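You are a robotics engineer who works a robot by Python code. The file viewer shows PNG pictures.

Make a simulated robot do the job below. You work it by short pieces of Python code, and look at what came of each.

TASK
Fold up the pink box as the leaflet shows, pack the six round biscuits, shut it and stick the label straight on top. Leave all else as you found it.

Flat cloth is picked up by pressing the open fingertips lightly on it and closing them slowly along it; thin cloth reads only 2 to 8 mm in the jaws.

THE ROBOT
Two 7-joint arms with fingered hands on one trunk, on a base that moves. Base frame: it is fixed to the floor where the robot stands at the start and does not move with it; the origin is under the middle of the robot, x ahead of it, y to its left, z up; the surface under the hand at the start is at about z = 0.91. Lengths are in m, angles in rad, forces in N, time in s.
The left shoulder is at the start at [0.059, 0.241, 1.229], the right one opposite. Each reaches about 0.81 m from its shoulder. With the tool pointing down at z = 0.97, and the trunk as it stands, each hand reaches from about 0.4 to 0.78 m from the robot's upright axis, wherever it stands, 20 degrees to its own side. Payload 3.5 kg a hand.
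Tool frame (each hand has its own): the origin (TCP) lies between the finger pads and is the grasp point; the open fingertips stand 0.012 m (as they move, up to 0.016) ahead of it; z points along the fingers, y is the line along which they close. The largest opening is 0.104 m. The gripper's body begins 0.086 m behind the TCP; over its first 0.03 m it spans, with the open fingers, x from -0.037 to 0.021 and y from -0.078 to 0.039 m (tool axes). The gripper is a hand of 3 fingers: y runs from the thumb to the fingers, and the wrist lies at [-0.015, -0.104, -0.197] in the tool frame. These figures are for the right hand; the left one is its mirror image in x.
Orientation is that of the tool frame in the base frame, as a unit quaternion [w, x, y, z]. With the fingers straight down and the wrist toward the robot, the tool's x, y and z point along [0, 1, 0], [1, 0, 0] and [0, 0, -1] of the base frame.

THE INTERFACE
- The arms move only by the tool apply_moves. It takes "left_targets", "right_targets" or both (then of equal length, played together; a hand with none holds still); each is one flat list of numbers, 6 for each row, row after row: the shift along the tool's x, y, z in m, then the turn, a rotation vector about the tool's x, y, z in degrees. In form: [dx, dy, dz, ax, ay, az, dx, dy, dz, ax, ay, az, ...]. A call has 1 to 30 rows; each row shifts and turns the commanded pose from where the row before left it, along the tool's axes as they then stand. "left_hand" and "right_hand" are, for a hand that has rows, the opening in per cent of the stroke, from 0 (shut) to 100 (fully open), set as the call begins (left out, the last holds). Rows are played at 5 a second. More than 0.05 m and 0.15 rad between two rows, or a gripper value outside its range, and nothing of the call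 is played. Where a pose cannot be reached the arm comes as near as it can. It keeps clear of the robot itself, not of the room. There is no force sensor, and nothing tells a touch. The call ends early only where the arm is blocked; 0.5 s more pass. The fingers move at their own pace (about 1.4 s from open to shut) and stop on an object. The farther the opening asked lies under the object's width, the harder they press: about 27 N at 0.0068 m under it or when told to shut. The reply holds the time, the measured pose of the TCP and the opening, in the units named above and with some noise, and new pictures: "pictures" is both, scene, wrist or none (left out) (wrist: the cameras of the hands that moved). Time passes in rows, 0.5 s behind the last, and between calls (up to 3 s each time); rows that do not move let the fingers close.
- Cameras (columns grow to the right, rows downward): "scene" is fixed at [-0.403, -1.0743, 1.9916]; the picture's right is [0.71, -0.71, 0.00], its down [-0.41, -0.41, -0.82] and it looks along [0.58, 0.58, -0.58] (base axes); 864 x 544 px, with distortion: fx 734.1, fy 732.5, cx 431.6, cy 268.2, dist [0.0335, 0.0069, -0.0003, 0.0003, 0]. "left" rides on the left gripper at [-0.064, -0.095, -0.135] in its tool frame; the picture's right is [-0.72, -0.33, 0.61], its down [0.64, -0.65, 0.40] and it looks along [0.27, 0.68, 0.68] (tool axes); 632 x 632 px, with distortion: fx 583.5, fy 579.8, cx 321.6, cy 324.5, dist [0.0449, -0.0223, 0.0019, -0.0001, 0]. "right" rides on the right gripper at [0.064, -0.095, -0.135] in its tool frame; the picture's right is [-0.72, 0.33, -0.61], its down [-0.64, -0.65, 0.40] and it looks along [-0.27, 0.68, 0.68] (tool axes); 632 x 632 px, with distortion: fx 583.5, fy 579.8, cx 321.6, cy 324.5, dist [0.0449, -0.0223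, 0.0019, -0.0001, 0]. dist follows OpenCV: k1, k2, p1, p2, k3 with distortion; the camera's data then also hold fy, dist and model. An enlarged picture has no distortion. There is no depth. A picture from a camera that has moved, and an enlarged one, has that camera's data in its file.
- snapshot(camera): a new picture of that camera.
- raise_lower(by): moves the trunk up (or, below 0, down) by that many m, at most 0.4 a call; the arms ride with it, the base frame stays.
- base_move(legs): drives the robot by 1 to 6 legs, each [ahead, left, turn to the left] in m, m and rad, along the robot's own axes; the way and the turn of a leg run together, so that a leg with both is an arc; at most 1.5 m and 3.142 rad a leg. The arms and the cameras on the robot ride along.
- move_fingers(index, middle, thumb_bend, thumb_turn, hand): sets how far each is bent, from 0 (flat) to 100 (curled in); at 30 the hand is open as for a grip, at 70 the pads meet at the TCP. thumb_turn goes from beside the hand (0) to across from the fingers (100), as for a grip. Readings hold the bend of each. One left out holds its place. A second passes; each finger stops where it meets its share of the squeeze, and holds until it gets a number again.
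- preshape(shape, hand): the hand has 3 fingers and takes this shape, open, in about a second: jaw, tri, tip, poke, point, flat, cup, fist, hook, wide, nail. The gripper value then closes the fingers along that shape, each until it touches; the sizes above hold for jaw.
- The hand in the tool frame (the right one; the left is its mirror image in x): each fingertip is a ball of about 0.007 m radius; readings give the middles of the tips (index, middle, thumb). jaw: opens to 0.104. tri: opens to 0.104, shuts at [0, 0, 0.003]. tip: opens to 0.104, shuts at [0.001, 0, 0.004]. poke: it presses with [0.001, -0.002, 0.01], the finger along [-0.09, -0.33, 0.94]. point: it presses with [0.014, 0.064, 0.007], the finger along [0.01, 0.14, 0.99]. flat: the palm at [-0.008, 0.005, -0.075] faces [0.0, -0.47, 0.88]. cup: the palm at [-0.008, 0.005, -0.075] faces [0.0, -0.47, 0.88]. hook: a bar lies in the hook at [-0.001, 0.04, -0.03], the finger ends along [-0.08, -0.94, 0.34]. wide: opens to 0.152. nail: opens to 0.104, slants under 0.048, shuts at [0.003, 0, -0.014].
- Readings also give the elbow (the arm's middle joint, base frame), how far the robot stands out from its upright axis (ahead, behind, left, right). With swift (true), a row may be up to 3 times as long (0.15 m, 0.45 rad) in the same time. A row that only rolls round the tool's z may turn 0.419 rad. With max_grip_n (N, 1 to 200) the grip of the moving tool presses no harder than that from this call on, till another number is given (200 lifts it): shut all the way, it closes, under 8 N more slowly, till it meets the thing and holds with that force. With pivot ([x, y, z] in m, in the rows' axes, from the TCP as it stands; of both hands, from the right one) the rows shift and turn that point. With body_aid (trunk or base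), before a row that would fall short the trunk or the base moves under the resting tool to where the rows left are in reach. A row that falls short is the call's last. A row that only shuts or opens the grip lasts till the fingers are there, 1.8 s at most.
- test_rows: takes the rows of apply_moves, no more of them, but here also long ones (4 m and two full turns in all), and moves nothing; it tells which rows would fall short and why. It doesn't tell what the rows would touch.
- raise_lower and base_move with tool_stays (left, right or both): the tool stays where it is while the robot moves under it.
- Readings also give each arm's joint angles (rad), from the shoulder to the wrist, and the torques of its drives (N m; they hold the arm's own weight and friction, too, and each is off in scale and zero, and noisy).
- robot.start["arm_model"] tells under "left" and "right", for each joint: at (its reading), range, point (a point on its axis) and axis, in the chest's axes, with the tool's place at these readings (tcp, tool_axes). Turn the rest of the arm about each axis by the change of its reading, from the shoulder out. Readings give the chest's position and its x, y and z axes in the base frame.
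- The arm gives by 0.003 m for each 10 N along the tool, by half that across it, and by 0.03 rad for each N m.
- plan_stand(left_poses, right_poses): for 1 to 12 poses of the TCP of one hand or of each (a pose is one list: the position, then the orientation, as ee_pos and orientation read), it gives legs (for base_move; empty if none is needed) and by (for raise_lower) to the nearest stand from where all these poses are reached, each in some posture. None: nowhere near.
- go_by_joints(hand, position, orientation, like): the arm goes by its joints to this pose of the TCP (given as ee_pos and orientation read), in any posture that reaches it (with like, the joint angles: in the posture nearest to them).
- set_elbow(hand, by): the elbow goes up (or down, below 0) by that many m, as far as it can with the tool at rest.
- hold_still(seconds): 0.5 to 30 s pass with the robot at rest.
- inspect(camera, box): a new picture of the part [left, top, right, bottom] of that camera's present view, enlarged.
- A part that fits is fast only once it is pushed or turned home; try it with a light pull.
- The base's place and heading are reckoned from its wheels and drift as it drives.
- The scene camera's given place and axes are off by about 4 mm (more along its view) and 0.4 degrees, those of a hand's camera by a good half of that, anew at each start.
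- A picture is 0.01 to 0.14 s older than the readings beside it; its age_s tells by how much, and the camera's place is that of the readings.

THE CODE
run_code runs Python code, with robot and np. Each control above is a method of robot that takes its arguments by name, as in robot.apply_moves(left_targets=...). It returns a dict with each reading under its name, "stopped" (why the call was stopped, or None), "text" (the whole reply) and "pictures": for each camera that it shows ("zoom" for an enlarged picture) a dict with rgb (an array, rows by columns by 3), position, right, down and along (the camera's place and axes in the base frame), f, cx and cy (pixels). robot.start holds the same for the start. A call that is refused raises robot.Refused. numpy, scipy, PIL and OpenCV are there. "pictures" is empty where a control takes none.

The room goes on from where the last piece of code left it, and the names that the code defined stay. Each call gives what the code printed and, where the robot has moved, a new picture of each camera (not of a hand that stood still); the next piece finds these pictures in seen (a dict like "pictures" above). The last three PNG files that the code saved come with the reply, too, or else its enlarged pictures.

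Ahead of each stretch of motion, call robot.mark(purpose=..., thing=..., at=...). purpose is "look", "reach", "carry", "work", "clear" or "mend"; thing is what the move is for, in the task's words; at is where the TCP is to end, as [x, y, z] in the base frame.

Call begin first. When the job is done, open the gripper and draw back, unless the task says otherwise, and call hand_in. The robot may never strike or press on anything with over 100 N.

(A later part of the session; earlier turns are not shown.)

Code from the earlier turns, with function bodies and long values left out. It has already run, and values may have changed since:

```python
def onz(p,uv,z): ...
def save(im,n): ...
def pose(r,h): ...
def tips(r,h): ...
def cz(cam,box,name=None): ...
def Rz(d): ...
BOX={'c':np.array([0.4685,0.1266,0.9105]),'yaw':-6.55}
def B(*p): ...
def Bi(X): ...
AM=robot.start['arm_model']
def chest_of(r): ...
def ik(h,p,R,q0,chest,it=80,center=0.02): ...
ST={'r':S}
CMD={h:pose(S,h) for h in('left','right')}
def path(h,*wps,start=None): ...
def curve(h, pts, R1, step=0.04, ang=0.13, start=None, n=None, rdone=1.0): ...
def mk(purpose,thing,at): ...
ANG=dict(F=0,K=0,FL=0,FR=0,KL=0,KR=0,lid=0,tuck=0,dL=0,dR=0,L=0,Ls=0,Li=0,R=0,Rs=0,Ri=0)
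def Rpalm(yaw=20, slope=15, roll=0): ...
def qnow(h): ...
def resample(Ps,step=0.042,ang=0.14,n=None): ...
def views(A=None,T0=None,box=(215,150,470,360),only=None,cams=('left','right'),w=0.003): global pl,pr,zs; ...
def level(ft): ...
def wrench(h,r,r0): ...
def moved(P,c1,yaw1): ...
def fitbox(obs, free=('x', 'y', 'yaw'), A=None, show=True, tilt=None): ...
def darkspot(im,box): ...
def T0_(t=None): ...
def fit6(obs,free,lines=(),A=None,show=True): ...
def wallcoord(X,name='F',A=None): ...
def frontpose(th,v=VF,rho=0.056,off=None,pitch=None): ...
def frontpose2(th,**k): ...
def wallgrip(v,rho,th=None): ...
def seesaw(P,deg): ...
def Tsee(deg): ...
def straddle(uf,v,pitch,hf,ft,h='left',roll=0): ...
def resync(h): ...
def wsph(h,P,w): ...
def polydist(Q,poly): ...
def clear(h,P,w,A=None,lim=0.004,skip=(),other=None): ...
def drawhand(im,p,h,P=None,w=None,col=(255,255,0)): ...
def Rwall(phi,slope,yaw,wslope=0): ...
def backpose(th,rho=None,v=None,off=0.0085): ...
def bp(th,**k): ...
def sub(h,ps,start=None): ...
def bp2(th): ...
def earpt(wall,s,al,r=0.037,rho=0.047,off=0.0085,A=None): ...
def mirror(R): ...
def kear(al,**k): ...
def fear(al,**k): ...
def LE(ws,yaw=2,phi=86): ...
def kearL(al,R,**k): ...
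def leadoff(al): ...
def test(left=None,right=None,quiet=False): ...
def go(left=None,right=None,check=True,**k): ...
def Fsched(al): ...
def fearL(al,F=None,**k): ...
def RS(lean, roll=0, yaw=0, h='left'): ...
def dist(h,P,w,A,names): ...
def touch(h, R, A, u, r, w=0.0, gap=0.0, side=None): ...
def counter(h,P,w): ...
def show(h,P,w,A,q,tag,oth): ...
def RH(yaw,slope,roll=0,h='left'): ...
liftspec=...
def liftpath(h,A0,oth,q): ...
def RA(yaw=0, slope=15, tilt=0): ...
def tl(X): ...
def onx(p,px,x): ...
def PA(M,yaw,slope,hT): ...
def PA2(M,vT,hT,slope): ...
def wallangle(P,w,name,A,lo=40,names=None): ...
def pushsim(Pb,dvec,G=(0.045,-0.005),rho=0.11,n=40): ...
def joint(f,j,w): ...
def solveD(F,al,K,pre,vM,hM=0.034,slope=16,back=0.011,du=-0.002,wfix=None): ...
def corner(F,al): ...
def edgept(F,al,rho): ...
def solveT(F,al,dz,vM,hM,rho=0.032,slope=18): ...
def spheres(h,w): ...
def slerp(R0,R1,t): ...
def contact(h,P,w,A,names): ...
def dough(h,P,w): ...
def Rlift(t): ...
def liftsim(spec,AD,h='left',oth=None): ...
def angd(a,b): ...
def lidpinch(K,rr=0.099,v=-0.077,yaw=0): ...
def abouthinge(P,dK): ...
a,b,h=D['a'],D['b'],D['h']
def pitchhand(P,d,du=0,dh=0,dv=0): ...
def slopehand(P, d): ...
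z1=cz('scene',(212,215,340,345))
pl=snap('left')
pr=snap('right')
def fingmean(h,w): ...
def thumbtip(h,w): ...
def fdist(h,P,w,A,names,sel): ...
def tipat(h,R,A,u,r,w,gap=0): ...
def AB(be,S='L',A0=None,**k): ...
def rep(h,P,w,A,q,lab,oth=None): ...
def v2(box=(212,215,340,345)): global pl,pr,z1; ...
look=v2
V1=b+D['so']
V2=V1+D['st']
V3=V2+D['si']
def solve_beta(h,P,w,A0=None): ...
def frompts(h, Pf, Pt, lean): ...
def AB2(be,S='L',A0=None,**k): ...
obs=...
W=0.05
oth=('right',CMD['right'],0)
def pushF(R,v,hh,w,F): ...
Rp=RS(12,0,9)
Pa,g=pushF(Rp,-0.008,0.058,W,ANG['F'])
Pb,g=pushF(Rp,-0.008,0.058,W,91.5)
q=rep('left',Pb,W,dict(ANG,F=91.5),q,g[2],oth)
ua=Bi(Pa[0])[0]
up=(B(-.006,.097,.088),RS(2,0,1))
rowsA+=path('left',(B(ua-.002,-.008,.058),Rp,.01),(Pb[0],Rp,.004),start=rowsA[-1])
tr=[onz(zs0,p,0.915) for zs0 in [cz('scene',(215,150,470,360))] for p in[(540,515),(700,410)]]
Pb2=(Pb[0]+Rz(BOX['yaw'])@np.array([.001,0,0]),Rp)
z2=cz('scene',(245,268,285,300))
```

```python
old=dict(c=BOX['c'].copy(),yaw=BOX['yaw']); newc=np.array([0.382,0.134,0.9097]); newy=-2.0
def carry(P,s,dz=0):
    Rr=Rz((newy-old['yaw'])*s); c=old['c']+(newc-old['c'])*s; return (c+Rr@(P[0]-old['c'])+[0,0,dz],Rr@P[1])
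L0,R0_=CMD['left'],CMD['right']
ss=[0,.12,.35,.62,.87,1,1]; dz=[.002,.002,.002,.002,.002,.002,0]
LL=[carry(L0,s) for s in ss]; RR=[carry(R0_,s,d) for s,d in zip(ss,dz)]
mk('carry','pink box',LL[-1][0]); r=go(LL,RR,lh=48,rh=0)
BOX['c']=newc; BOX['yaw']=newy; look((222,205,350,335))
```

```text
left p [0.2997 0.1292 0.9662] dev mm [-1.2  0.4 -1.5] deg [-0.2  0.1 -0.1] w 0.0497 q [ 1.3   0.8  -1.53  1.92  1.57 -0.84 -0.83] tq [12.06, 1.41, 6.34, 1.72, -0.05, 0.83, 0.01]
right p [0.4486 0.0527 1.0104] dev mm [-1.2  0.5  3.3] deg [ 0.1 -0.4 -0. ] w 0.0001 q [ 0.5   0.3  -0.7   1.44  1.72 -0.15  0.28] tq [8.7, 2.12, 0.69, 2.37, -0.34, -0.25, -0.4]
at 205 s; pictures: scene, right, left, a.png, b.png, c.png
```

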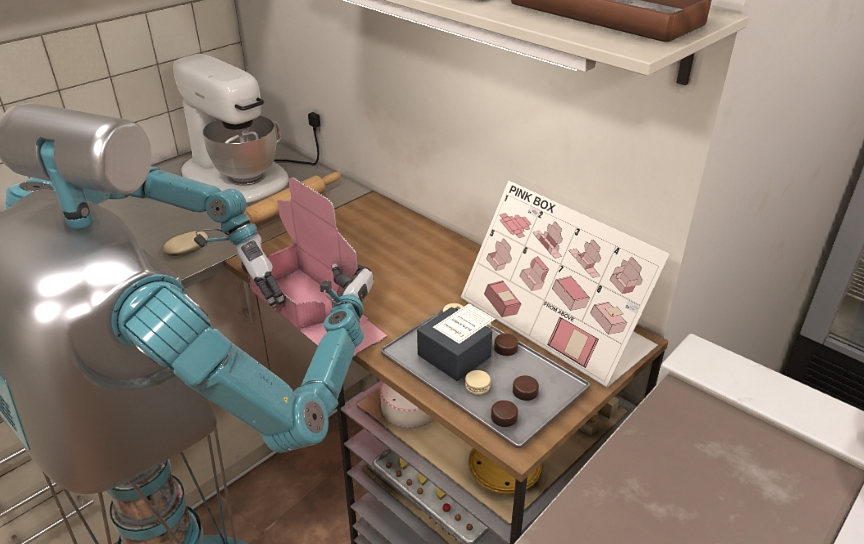

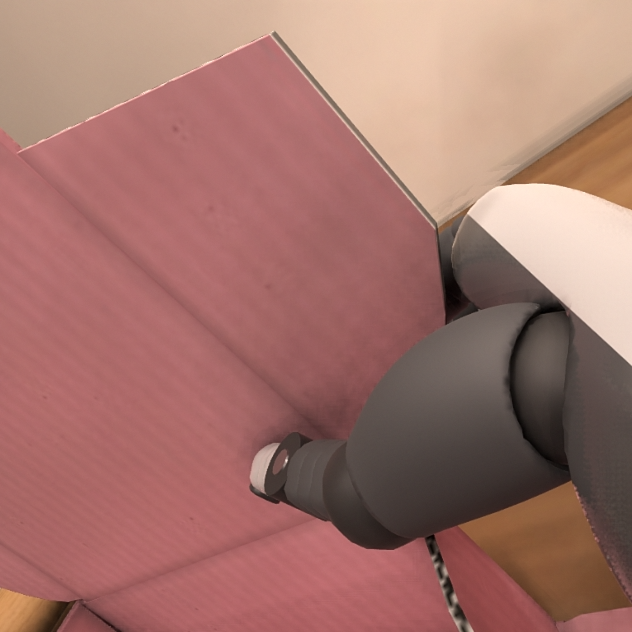

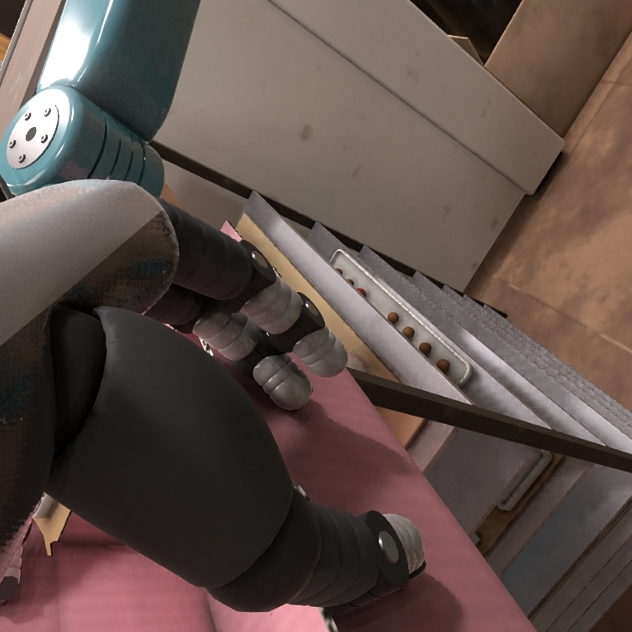

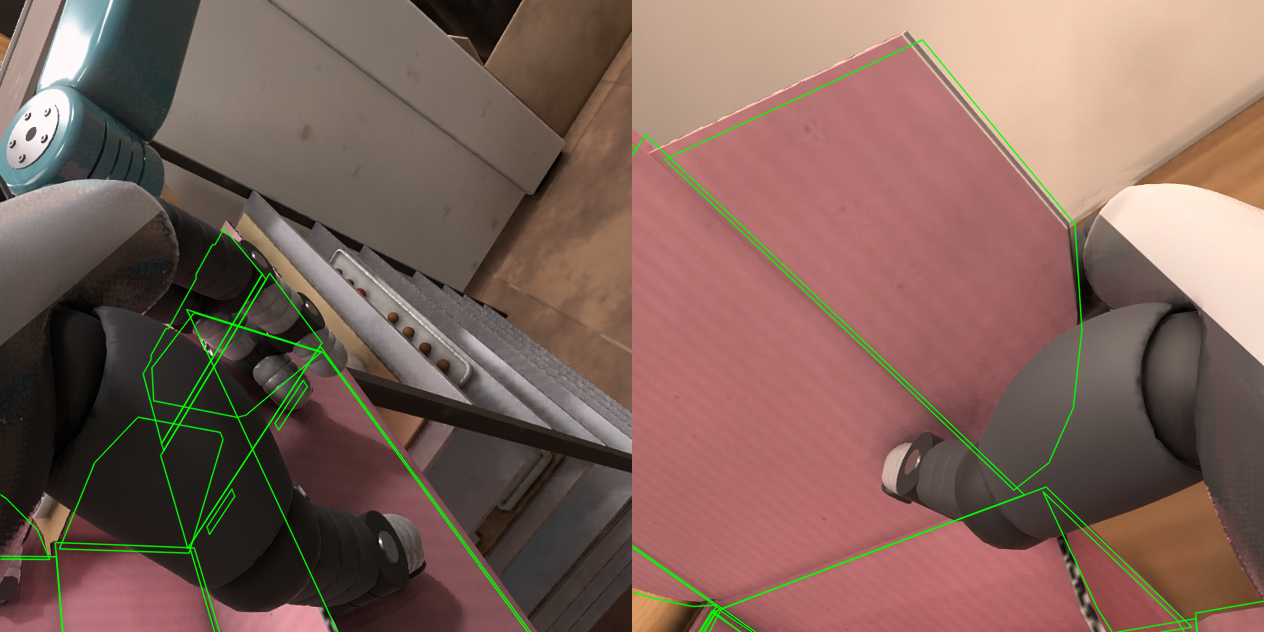

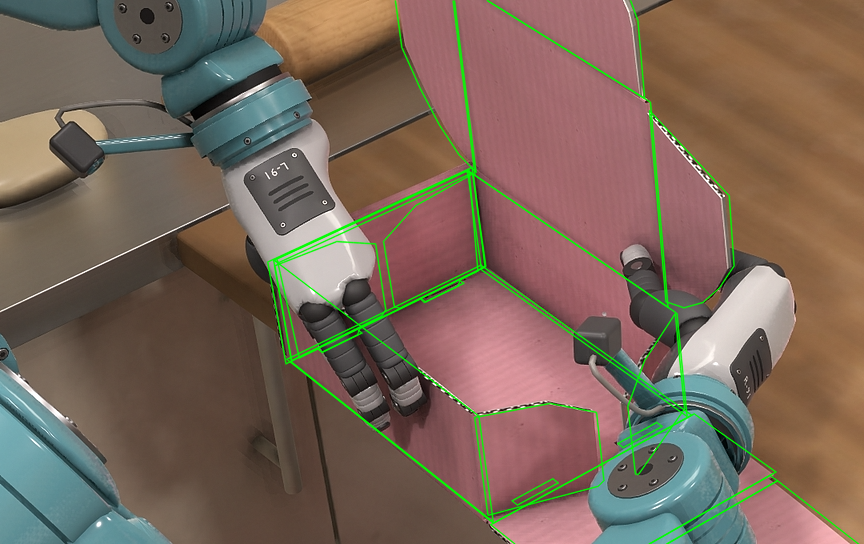

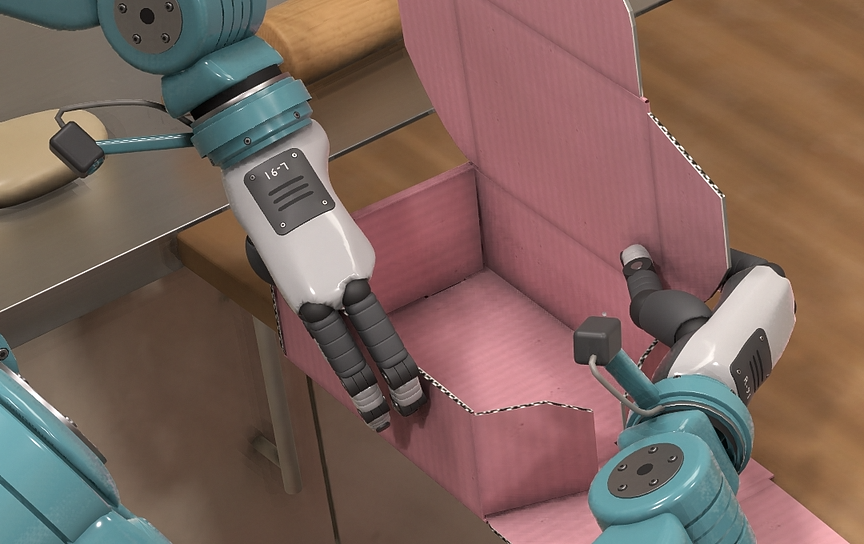

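```python
obs=[(z1,'F',(-a-h,-.1,.0015),(475,413)),(z1,'base',(-a,-.1,.0015),(486,518)),(z1,'base',(a-.0015,.094,.003),(485,267)),(z1,'base',(-a,.1025,.0015),(283,355)),(z1,'Ls',(.066,V2,0),(473,165)),
(z1,'dR',(.247,-.1555,.003),(722,196)),(pr,'dR',(.247,-.1555,.003),(271,32)),(z1,'base',(.0225,.094,.003),(427,297)),(z1,'base',(.05,.094,.003),(464,279)),(z1,'FR',(-.123,-.164,0),(592,408)),(pl,'Ri',(-.063,-V3,.003),(227,221))]
ANG.update(fit6(obs,['x','y','yaw','F','K','lid','FR']))
oth=('right',CMD['right'],0); q=ST['r']['left_joint angles']; A90=dict(ANG,F=90.5)
def corner(lean,roll,ut,ht,vt=0.098):
    for yaw in np.arange(60,0,-0.5):
        R=RS(lean,roll,yaw); P=(B(ut,vt,ht)-R@thumbtip('left',W),R); g=fdist('left',P,W,A90,['F'],'im')
        if g[0]<0: return P,yaw,g
for lean,roll in[(12,-20),(20,-22),(20,-26),(28,-24)]:
    P,yaw,g=corner(lean,roll,-.036,.0835); q=rep('left',P,W,A90,q,(lean,roll,yaw,g[2]),oth)
```

```text
c [0.3824 0.137  0.9097] yaw -3.16 {'pit': 0.0, 'rol': 0.0} {'F': 93.0, 'K': 90.7, 'lid': -0.8, 'FR': 76.2} res mm [0.7 1.9 2.2 2.  1.2 0.2 3.  0.9 0.7 0.5 2.6]
(12, -20, np.float64(49.5), 'mtip') tcp [-0.061  0.078  0.075] th [-0.036  0.098  0.084] fi [-0.081  0.056  0.061] | F/mtip -0; FL/ttip 5; L/ttip 2; Ls/ttip -0; Li/ttip -0 | q [ 1.38  0.79 -1.46  1.8   1.67 -1.35 -1.63] m 0.66 e 0.000 elb [0.16 0.48 1.22]
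(20, -22, np.float64(49.5), 'mtip') tcp [-0.061  0.078  0.074] th [-0.036  0.098  0.084] fi [-0.08   0.057  0.06 ] | F/mtip -0; FL/ttip 5; L/ttip 2; Ls/ttip -0; Li/ttip -0 | q [ 1.28  0.87 -1.37  1.89  1.6  -1.27 -1.71] m 0.62 e 0.000 elb [0.14 0.49 1.21]
(20, -26, np.float64(51.0), 'mtip') tcp [-0.061  0.079  0.072] th [-0.036  0.098  0.084] fi [-0.08   0.059  0.055] | F/mtip -0; FL/ttip 5; L/ttip 2; Ls/ttip -0; Li/ttip -0 | q [ 1.28  0.87 -1.38  1.93  1.52 -1.27 -1.69] m 0.58 e 0.000 elb [0.14 0.49 1.21]
(28, -24, np.float64(49.5), 'mtip') tcp [-0.061  0.079  0.072] th [-0.036  0.098  0.084] fi [-0.08   0.057  0.058] | F/mtip -0; FL/ttip 5; L/ttip 2; Ls/ttip -0; Li/ttip -0 | q [ 1.18  0.95 -1.29  1.96  1.55 -1.18 -1.82] m 0.55 e 0.000 elb [0.12 0.51 1.2 ]
at 205 s; pictures: none, as the robot has not moved
```

```python
Pc,yaw,g=corner(24,-22,-.036,.0835)
def off(P,du=0,dv=0,dh=0): return (P[0]+Rz(BOX['yaw'])@np.array([du,dv,dh]),P[1])
Pc0=off(Pc,-.008,0,.010); c0=Bi(CMD['left'][0])
rowsA=curve('left',[B(c0[0]-.016,c0[1]+.01,.072),B(-.098,.06,.092),Pc0[0]],Pc[1],0.025,rdone=0.9)
rowsA+=[off(Pc,-.001,0,.006),off(Pc,.0005,0,.002),off(Pc,.0005,0,-.002),off(Pc,.0005,0,-.0055)]
for P in rowsA: print(np.round(Bi(P[0]),3),clear('left',P,W,dict(ANG,F=86),0.007,other=oth))
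t=test(rowsA)
```

```text
[-0.088 -0.004  0.065] F/ttip -2
[-0.091  0.008  0.071] F/ttip -3
[-0.092  0.02   0.076] F/ttip -4
[-0.092  0.033  0.08 ] F/ttip 1
[-0.089  0.045  0.083] F/ttip 7
[-0.085  0.058  0.085] 
[-0.078  0.069  0.086] 
[-0.069  0.078  0.084] F/mtip 2
[-0.062  0.078  0.08 ] F/mtip -5; Ls/ttip 5; Li/ttip 5
[-0.06   0.078  0.076] F/mtip -6; FL/ttip 5; L/ttip 4; Ls/ttip 1; Li/ttip 1
[-0.06   0.078  0.072] F/mtip -6; FL/ttip 1; L/ttip 0; Ls/ttip -2; Li/ttip -2
[-0.06   0.078  0.068] F/mtip -5; FL/ttip -3; L/ttip -2; Ls/ttip -6; Li/ttip -6
12 every row is in reach
at 205 s; pictures: scene
```

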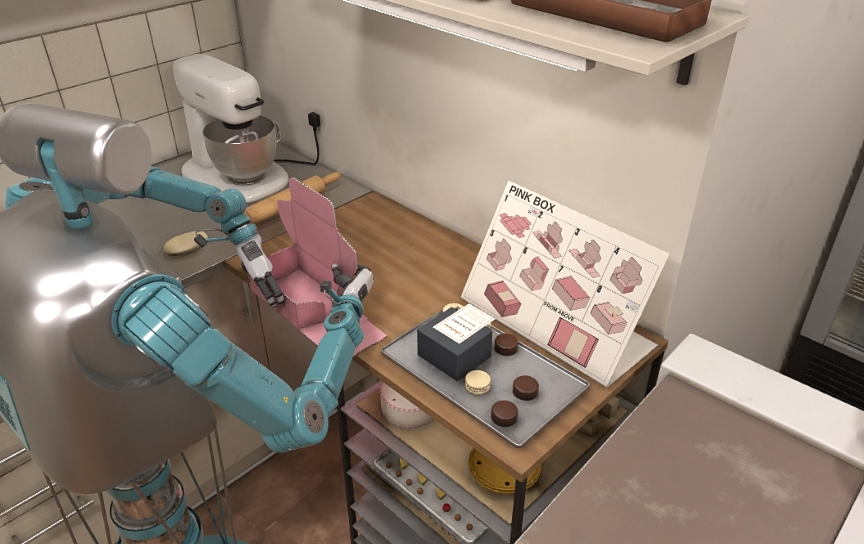

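```python
st=off(CMD['left'],-.009,.006,.02)
rowsA=[st]+curve('left',[B(-.10,.02,.09),B(-.095,.06,.092),Pc0[0]],Pc[1],0.025,rdone=0.95,start=st)
rowsA+=[off(Pc,-.001,0,.006),off(Pc,.0005,0,.002),off(Pc,.0005,0,-.002),off(Pc,.0005,0,-.0055)]
print([clear('left',P,W,dict(ANG,F=86),0.003,other=oth) for P in rowsA[:-4]])
mk('work','top of the left inner wall',rowsA[-1][0]); r=go(rowsA,None,lh=48); look((222,205,350,335)); print(Bi(tips(ST['r'],'left')))
z2=cz('scene',(255,262,295,292)); save(z2['rgb'],'b.png')
```

```text
['F/mtip 1', '', '', '', '', '', '', '', 'F/mtip 2']
left p [0.3243 0.2182 0.9811] dev mm [-2.3 -0.1  3.2] deg [-0.2 -0.5  0. ] w 0.0515 q [ 1.39  0.93 -1.54  1.93  1.65 -1.1  -1.77] tq [8.33, 1.36, 3.09, 0.14, -0.18, 0.19, 0.15]
[[-0.0853  0.0632  0.0536]
 [-0.0774  0.0494  0.0609]
 [-0.0358  0.0973  0.083 ]]
at 208 s; pictures: scene, left, a.png, c.png, b.png
```

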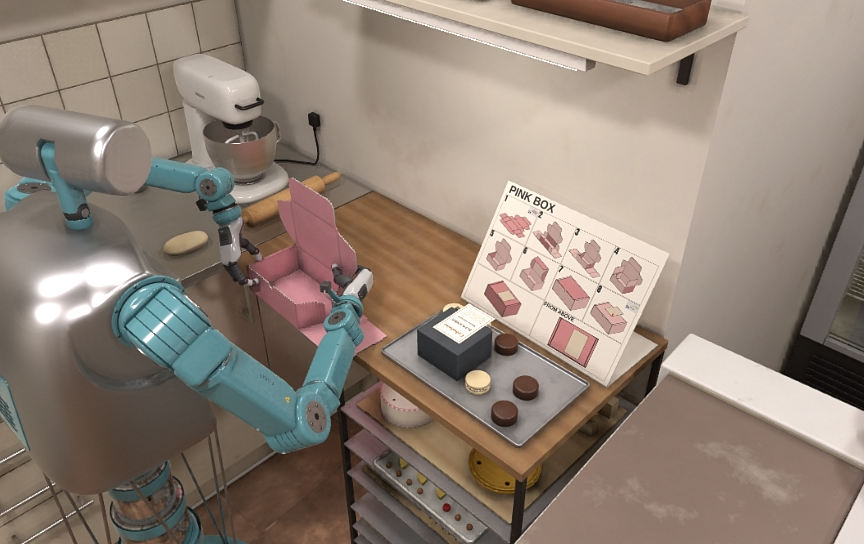

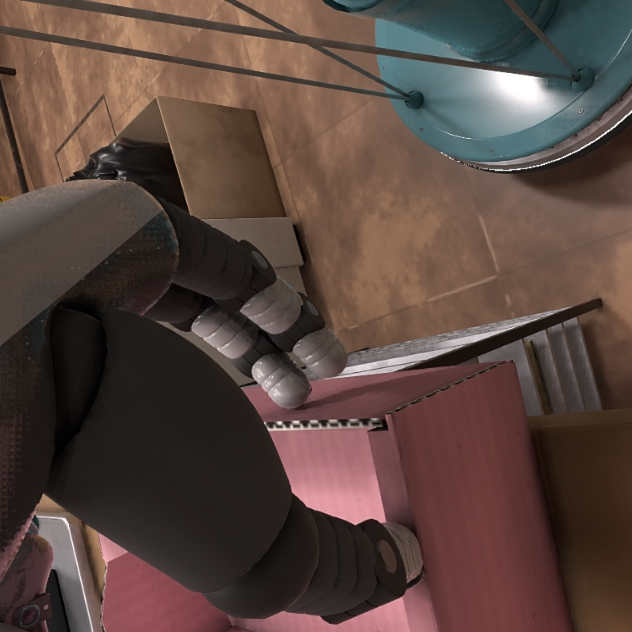

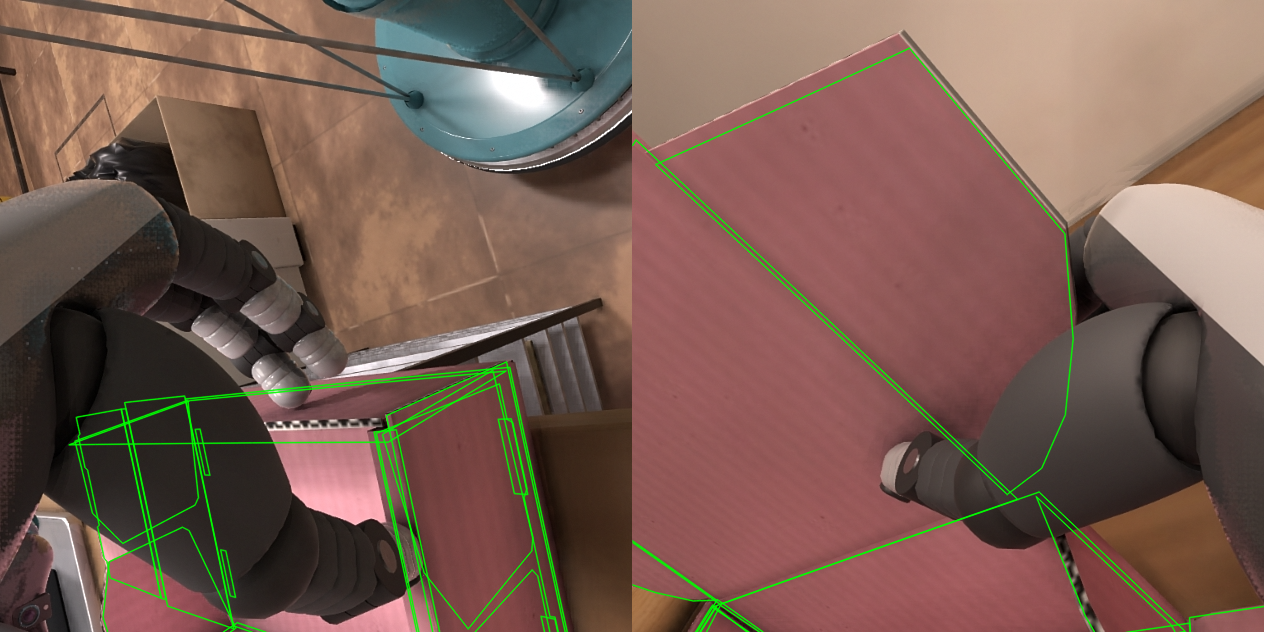

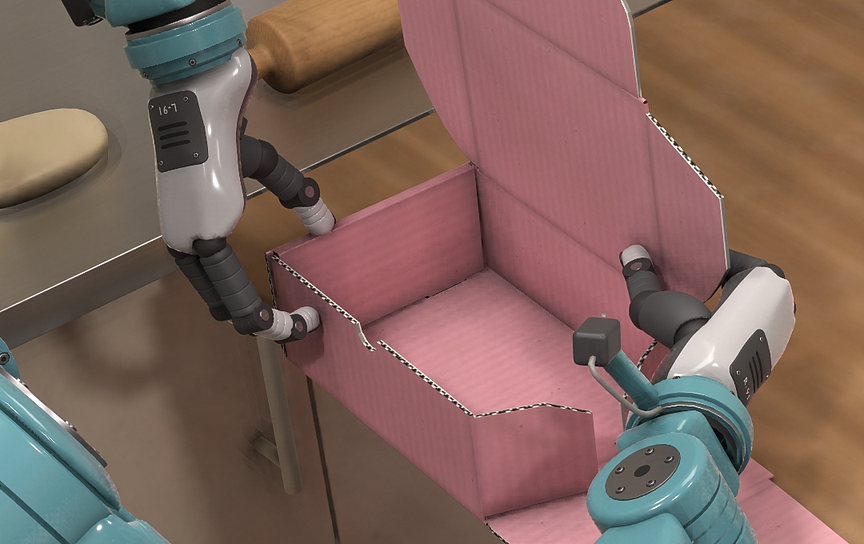

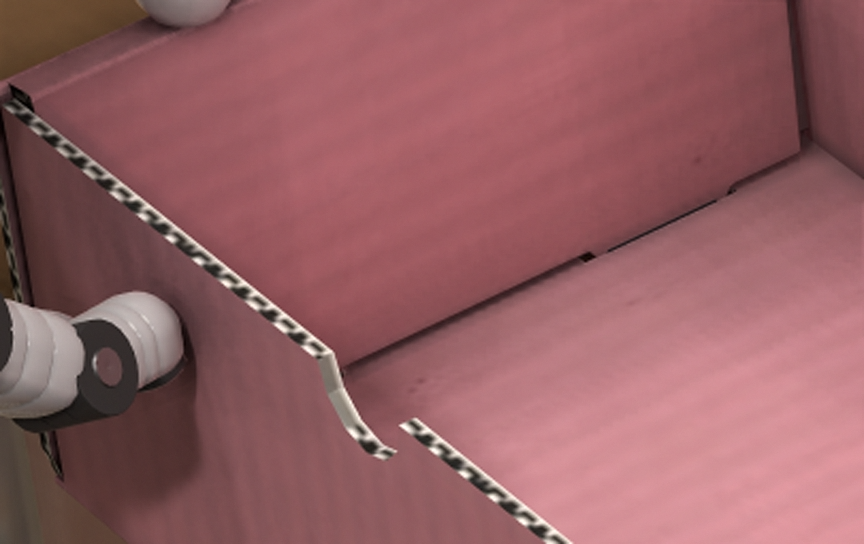

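```python
z3=cz('left',(330,385,436,491)); save(z3['rgb'],'a.png'); z7=cz('left',(340,480,492,632)); save(z7['rgb'],'b.png'); z4=cz('scene',(238,256,288,288)); save(z4['rgb'],'c.png')
```

```text
at 208 s; pictures: a.png, b.png, c.png
```

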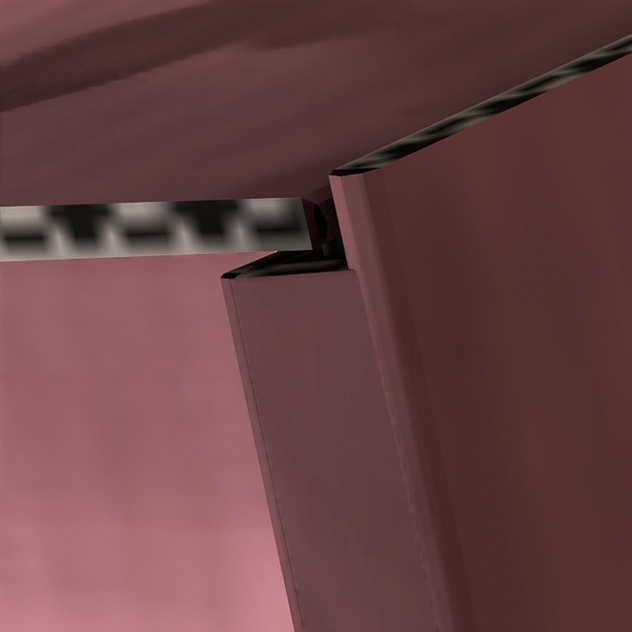

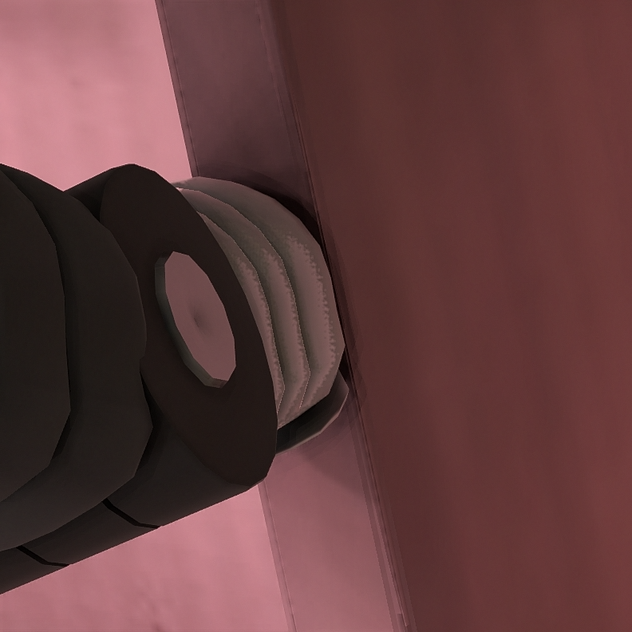

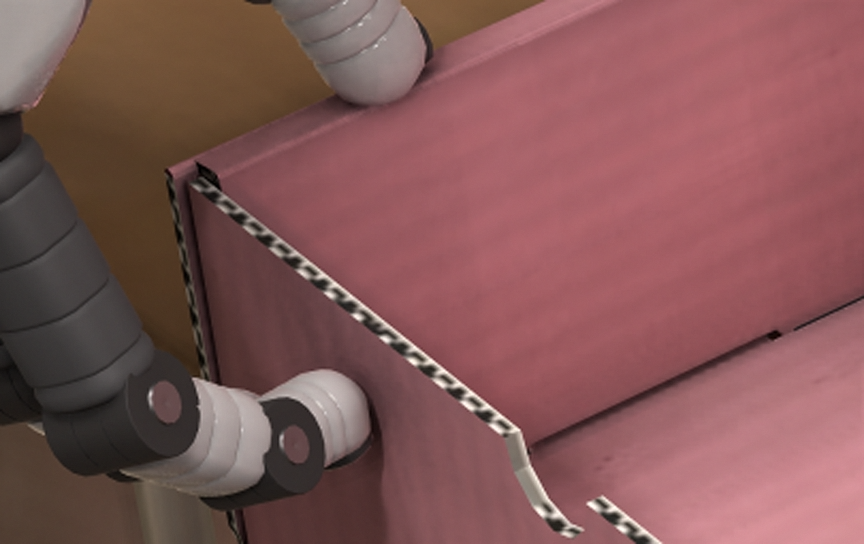

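```python
ANG.update(Ls=84,Li=96,F=89)
obs=[(z1,'F',(-a-h,-.1,.0015),(475,416)),(z1,'base',(-a,-.1,.0015),(486,518)),(z1,'base',(a-.0015,.094,.003),(485,267)),(z1,'base',(-a,.1025,.0015),(286,353)),(z1,'Ls',(.066,V2,0),(473,165)),(z1,'L',(-.0703,V1,0),(266,254)),
(z1,'dR',(.247,-.1555,.003),(722,196)),(pr,'dR',(.247,-.1555,.003),(269,32)),(z1,'base',(.0225,.094,.003),(427,297)),(z1,'base',(.05,.094,.003),(464,279)),(z1,'FR',(-.123,-.164,0),(590,411)),(pl,'L',(-.0703,V1,0),(389,414)),(pl,'L',(-.0703,b,0),(512,362)),(pl,'F',(-a-h,.1,.0015),(381,423))]
ANG.update(fit6(obs,['x','y','yaw','F','K','lid','FR']))
print(liftspec)
oth=('right',CMD['right'],0); Re=RS(12,0,0); A=dict(ANG,F=85,FR=69)
e1=(B(-.002,-.110,.075),Re); e2=(B(-.002,-.110,.021),Re); e3=(B(-.002,-.057,.020),Re)
st=off(CMD['left'],-.004,0,.03)
rowsA=[st]+curve('left',[B(-.06,.06,.135),B(-.02,-.10,.135),e1[0]],Re,0.035,rdone=0.75,start=st)
rowsA+=path('left',(e2[0],Re,.028),(e3[0],Re,.014),start=e1)
for P in rowsA: print(np.round(Bi(P[0]),3),clear('left',P,W,A,0.012,other=oth))
t=test(rowsA); print(Bi(e3[0]+Re@np.array([-.006,.032,.004])),Bi(e3[0]+Re@thumbtip('left',W)))
```

```text
c [0.3834 0.1369 0.9097] yaw -2.74 {'pit': 0.0, 'rol': 0.0} {'F': 90.0, 'K': 91.3, 'lid': -0.8, 'FR': 71.5} res mm [2.  0.8 2.1 2.  1.4 0.8 0.2 3.  0.6 0.6 1.5 1.2 0.4 0.2]
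[(0, 30, 15, -0.054, 0.055), (12, 30, 15, -0.054, 0.055), (25, 34, 15, -0.052, 0.058), (40, 42, 15, -0.046, 0.064), (55, 52, 15, -0.036, 0.07), (70, 62, 15, -0.025, 0.074), (85, 70, 18, -0.015, 0.074), (98, 72, 20, -0.012, 0.074), (110, 72, 22, -0.012, 0.074)]
[-0.065  0.079  0.098] F/itip 6
[-0.061  0.064  0.111] 
[-0.056  0.045  0.118] 
[-0.051  0.026  0.122] 
[-0.046  0.007  0.123] 
[-0.04  -0.013  0.123] 
[-0.034 -0.032  0.122] 
[-0.028 -0.052  0.118] 
[-0.022 -0.07   0.113] 
[-0.015 -0.087  0.105] 
[-0.008 -0.102  0.092] HANDS mDIP/tbulge 13
[-0.002 -0.11   0.075] HANDS mDIP/tbulge 6
[-0.002 -0.11   0.048] KR/mtip 5; FR/itip 12; HANDS mPIP/flange 6
[-0.002 -0.11   0.021] base/ttip 8; KR/mtip 5; FR/itip 12; R/itip 6; table/itip 9; HANDS mPIP/flange 10
[-0.002 -0.097  0.021] base/ttip 8; KR/mtip -8; FR/itip -2; R/itip 6; table/itip 9; HANDS mPIP/tbulge 17
[-0.002 -0.083  0.02 ] base/ttip 8; KR/mDIP -7; FR/iPIP -9; R/itip 5; table/itip 8
[-0.002 -0.07   0.02 ] base/itip 5; KR/mPIP 2; FR/iPIP -3; R/itip 5; table/itip 8
[-0.002 -0.057  0.02 ] base/itip 5; FR/iPIP 9; R/itip 10; table/itip 8
18 every row is in reach
[-0.007  -0.089   0.0148] [-0.0014 -0.024   0.0171]
at 208 s; pictures: scene
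```

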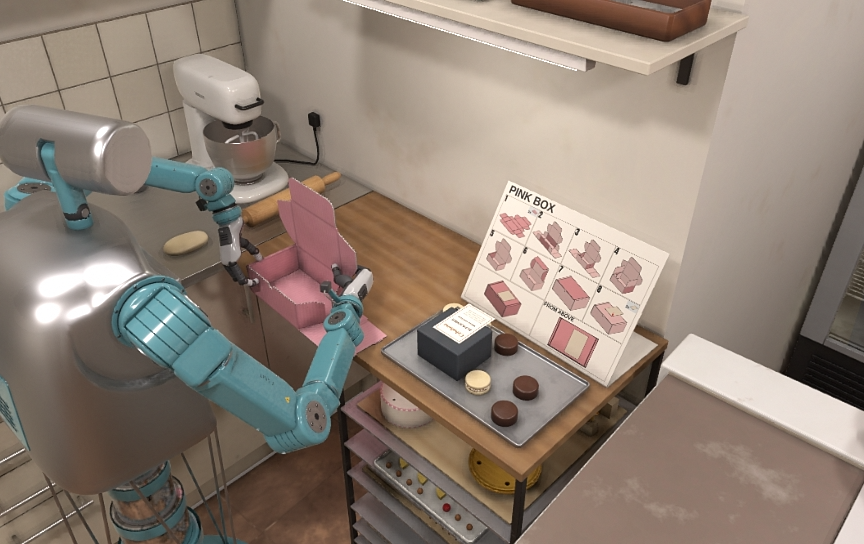

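```python
Rd=RS(13,-11,0)
e1=(B(-.003,-.110,.085),Rd); e2=(B(-.002,-.110,.028),Rd); e3=(B(-.002,-.057,.019),Re)
rowsA=[st]+curve('left',[B(-.06,.06,.135),B(-.02,-.095,.145),e1[0]],Rd,0.04,rdone=0.8,start=st)
rowsA+=path('left',(e2[0],Rd,.03),(e3[0],Re,.014),start=e1)
for P in rowsA[-9:]: print(np.round(Bi(P[0]),3),clear('left',P,W,A,0.014,other=oth))
e4=(B(-.002,-.057,.0105),Re); rowsA+=[off(e4,0,0,.004),e4]
mk('work','right ears of the pink box',e4[0]); r0=ST['r']; r=go(rowsA,None,lh=48); ANG.update(FR=107,KR=107,F=86); look((222,205,350,335)); print(Bi(tips(ST['r'],'left')))
```

```text
[-0.017 -0.082  0.115] 
[-0.01  -0.1    0.103] HANDS mDIP/tbulge 15
[-0.003 -0.11   0.085] HANDS mDIP/tbulge 7
[-0.002 -0.11   0.056] KR/mtip 4; FR/itip 10; HANDS mPIP/flange -2
[-0.002 -0.11   0.028] KR/mtip 4; FR/itip 10; R/itip 7; table/itip 10; HANDS mPIP/flange 1
[-0.002 -0.097  0.026] KR/mtip -8; FR/itip -3; R/itip 6; table/itip 9; HANDS mPIP/flange 16
[-0.002 -0.083  0.024] base/itip 10; KR/mDIP -7; FR/iDIP -8; R/itip 5; table/itip 8
[-0.002 -0.07   0.021] base/itip 5; KR/mPIP 0; FR/iPIP -5; R/itip 5; table/itip 8
[-0.002 -0.057  0.019] base/itip 4; KR/mPIP 13; FR/iPIP 9; R/itip 10; table/itip 7
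left p [0.3741 0.0786 0.9255] dev mm [-4.6 -1.4  5.3] deg [-0.7  0.2 -0.2] w 0.0496 q [ 1.24  0.52 -1.51  1.52  1.54 -0.78 -0.82] tq [9.08, 2.34, 1.85, -0.24, -0.78, -0.54, -0.2]
[[-0.0113 -0.0888  0.0101]
 [ 0.0051 -0.0905  0.0153]
 [-0.0051 -0.0252  0.012 ]]
at 212 s; pictures: scene, left, a.png, b.png, c.png
```

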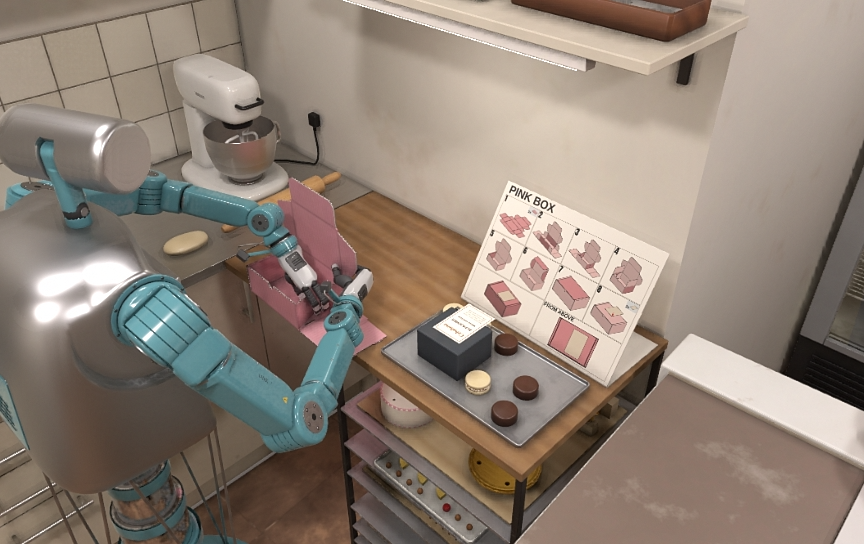

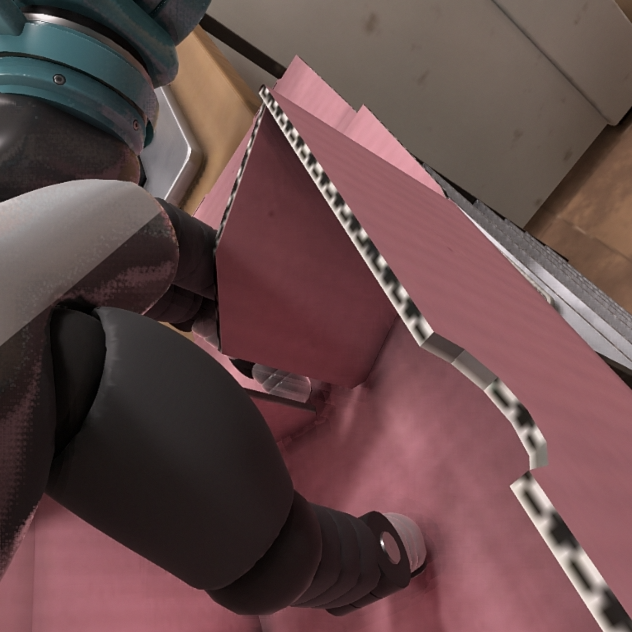

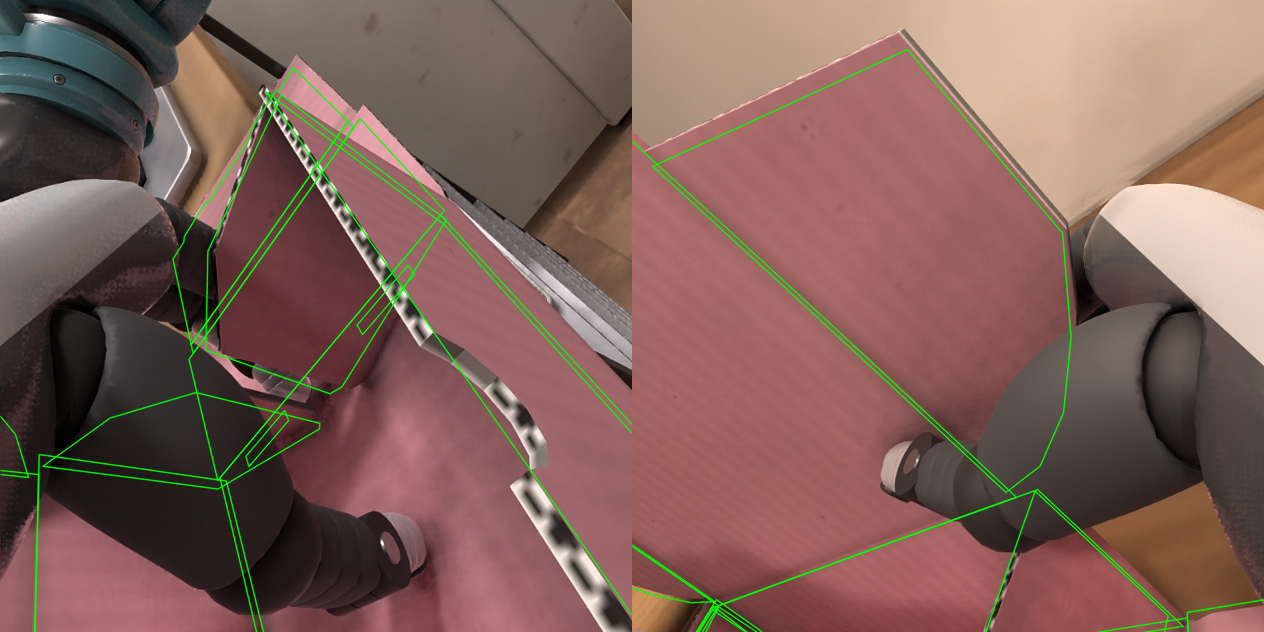

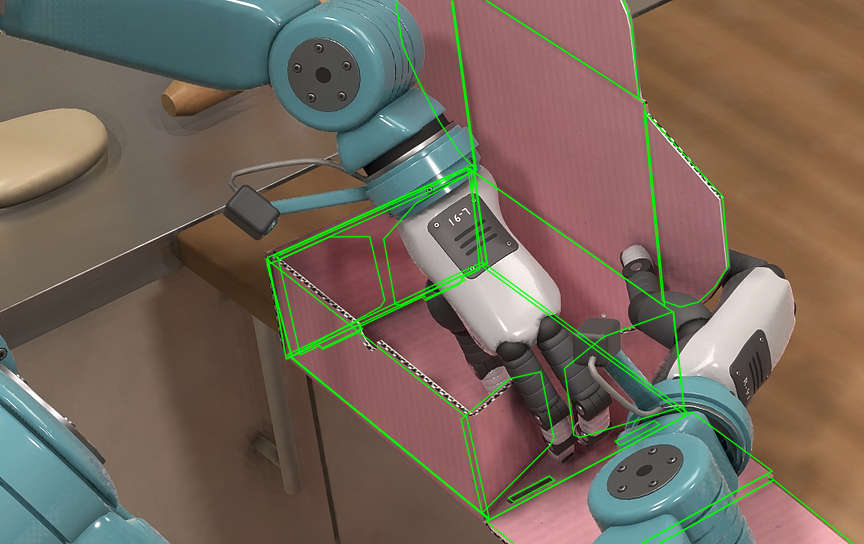

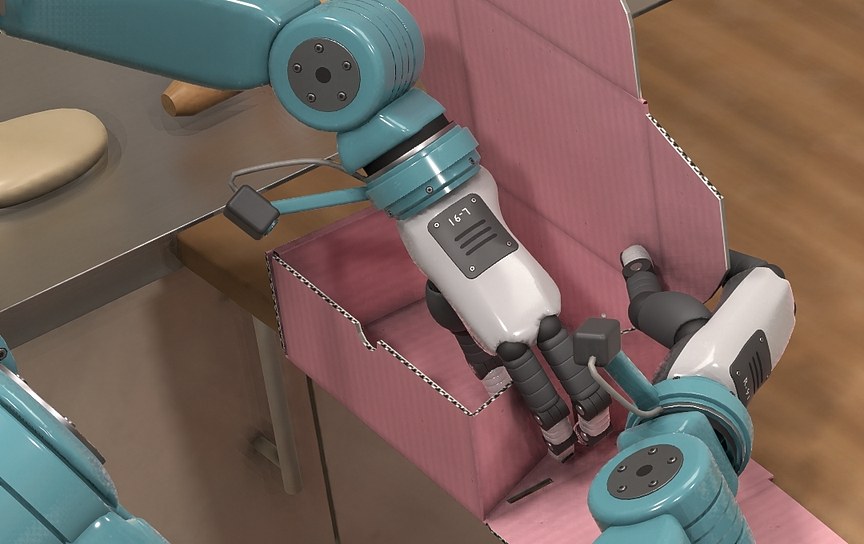

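```python
obs=[(z1,'F',(-a-h,-.1,.0015),(472,414)),(z1,'base',(-a,-.1,.0015),(485,520)),(z1,'base',(-a,.1025,.0015),(285,353)),(z1,'L',(-.0703,V1,0),(266,254)),
(z1,'dR',(.247,-.1555,.003),(722,196)),(pr,'dR',(.247,-.1555,.003),(268,31)),(z1,'base',(-.0225,-.0965,.003),(549,481)),(z1,'base',(-.05,-.0965,.003),(509,501)),(pl,'Ri',(-.063,-V3,.003),(297,56)),(pl,'R',(-.0703,-V1,.003),(364,106)),(pl,'F',(-a-h,-.1,.0015),(263,90))]
ANG.update(fit6(obs,['x','y','yaw','F','K','lid']))
othL=('left',pose(ST['r'],'left'),W)
def rep2(h,P,w,A,q,lab,oth,skip=()):
    q,ep,_,pts=ik(h,*P,q,chest_of(ST['r'])); lo,hi=AM[h]['rng'].T
    print(lab,np.round(Bi(P[0]),3),'|',clear(h,P,w,A,0.01,skip=skip,other=oth),'| q',np.round(q,2),'m %.2f e %.3f'%(np.minimum(q-lo,hi-q).min(),ep),'elb',np.round(pts[3],2),'wr',np.round(pts[5],2)); return q
q=ST['r']['right_joint angles']; print(AM['right']['rng'].T)
q=rep2('right',(B(0,-.22,.12),RS(0,40,-45,'right')),0,ANG,q,'via',othL)
q=rep2('right',(B(-.08,-.22,.08),RS(30,10,0,'right')),0,ANG,q,'via',othL)
for L,lean,roll,yaw,u,r in [(0,78,5,0,-.056,.105),(12,75,5,0,-.055,.105),(25,68,8,0,-.052,.108),(45,56,14,0,-.043,.113),(65,44,22,0,-.03,.118),(88,30,26,0,-.015,.125)]:
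    A=dict(ANG,R=L); P,d,g=touch('right',RS(lean,roll,yaw,'right'),A,u,r); q=rep2('right',P,0,A,q,(L,g[2]),othL,('R','Rs','Ri'))
```

```text
c [0.3822 0.1356 0.9097] yaw -3.56 {'pit': 0.0, 'rol': 0.0} {'F': 90.5, 'K': 90.8, 'lid': -0.8} res mm [1.6 1.5 2.5 0.4 1.4 2.6 0.3 1.  1.3 1.6 1.6]
[[-1.1519 -0.4014 -2.5656  0.0349 -2.8623 -2.0071 -3.002 ]
 [ 2.9671  2.5656  2.5656  2.5133  2.8623  2.0071  3.002 ]]
via [-0.   -0.22  0.12] |  | q [ 0.36  0.86 -0.61  2.12  0.65 -0.4   0.23] m 0.39 e 0.000 elb [ 0.02 -0.42  1.09] wr [ 0.22 -0.23  1.11]
via [-0.08 -0.22  0.08] |  | q [ 0.78  1.06 -1.12  2.29  0.86 -0.64 -0.41] m 0.22 e 0.000 elb [ 0.06 -0.45  1.16] wr [ 0.19 -0.21  1.15]
(0, 'mDIP') [-0.056 -0.208 -0.025] |  | q [-0.2   0.38 -0.47  1.85 -0.92  0.07 -0.27] m 0.66 e 0.000 elb [-0.12 -0.3   1.  ] wr [ 0.12 -0.16  0.93]
(12, 'mDIP') [-0.055 -0.212 -0.009] |  | q [-0.11  0.56 -0.63  1.95 -0.86 -0.12 -0.15] m 0.56 e 0.000 elb [-0.09 -0.35  1.01] wr [ 0.12 -0.17  0.96]
(25, 'mDIP') [-0.052 -0.218  0.009] |  | q [ 0.06  0.75 -0.8   2.05 -0.65 -0.28 -0.04] m 0.46 e 0.000 elb [-0.05 -0.39  1.05] wr [ 0.13 -0.18  0.99]
(45, 'mPIP') [-0.043 -0.223  0.04 ] |  | q [ 0.35  0.94 -0.98  2.15 -0.23 -0.33  0.01] m 0.36 e 0.000 elb [ 0.   -0.43  1.1 ] wr [ 0.16 -0.21  1.04]
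(65, 'mPIP') [-0.03  -0.196  0.088] |  | q [ 0.72  0.99 -1.18  2.16  0.25 -0.31 -0.  ] m 0.35 e 0.000 elb [ 0.06 -0.44  1.14] wr [ 0.2 -0.2  1.1]
(88, 'iPIP') [-0.015 -0.13   0.126] |  | q [ 1.13  0.84 -1.4   2.03  0.86 -0.34 -0.17] m 0.48 e 0.000 elb [ 0.13 -0.41  1.17] wr [ 0.26 -0.16  1.15]
at 212 s; pictures: none, as the robot has not moved
```

```python
zd=cz('scene',(385,290,545,420)); save(zd['rgb'],'a.png')
```

```text
at 212 s; pictures: a.png
```

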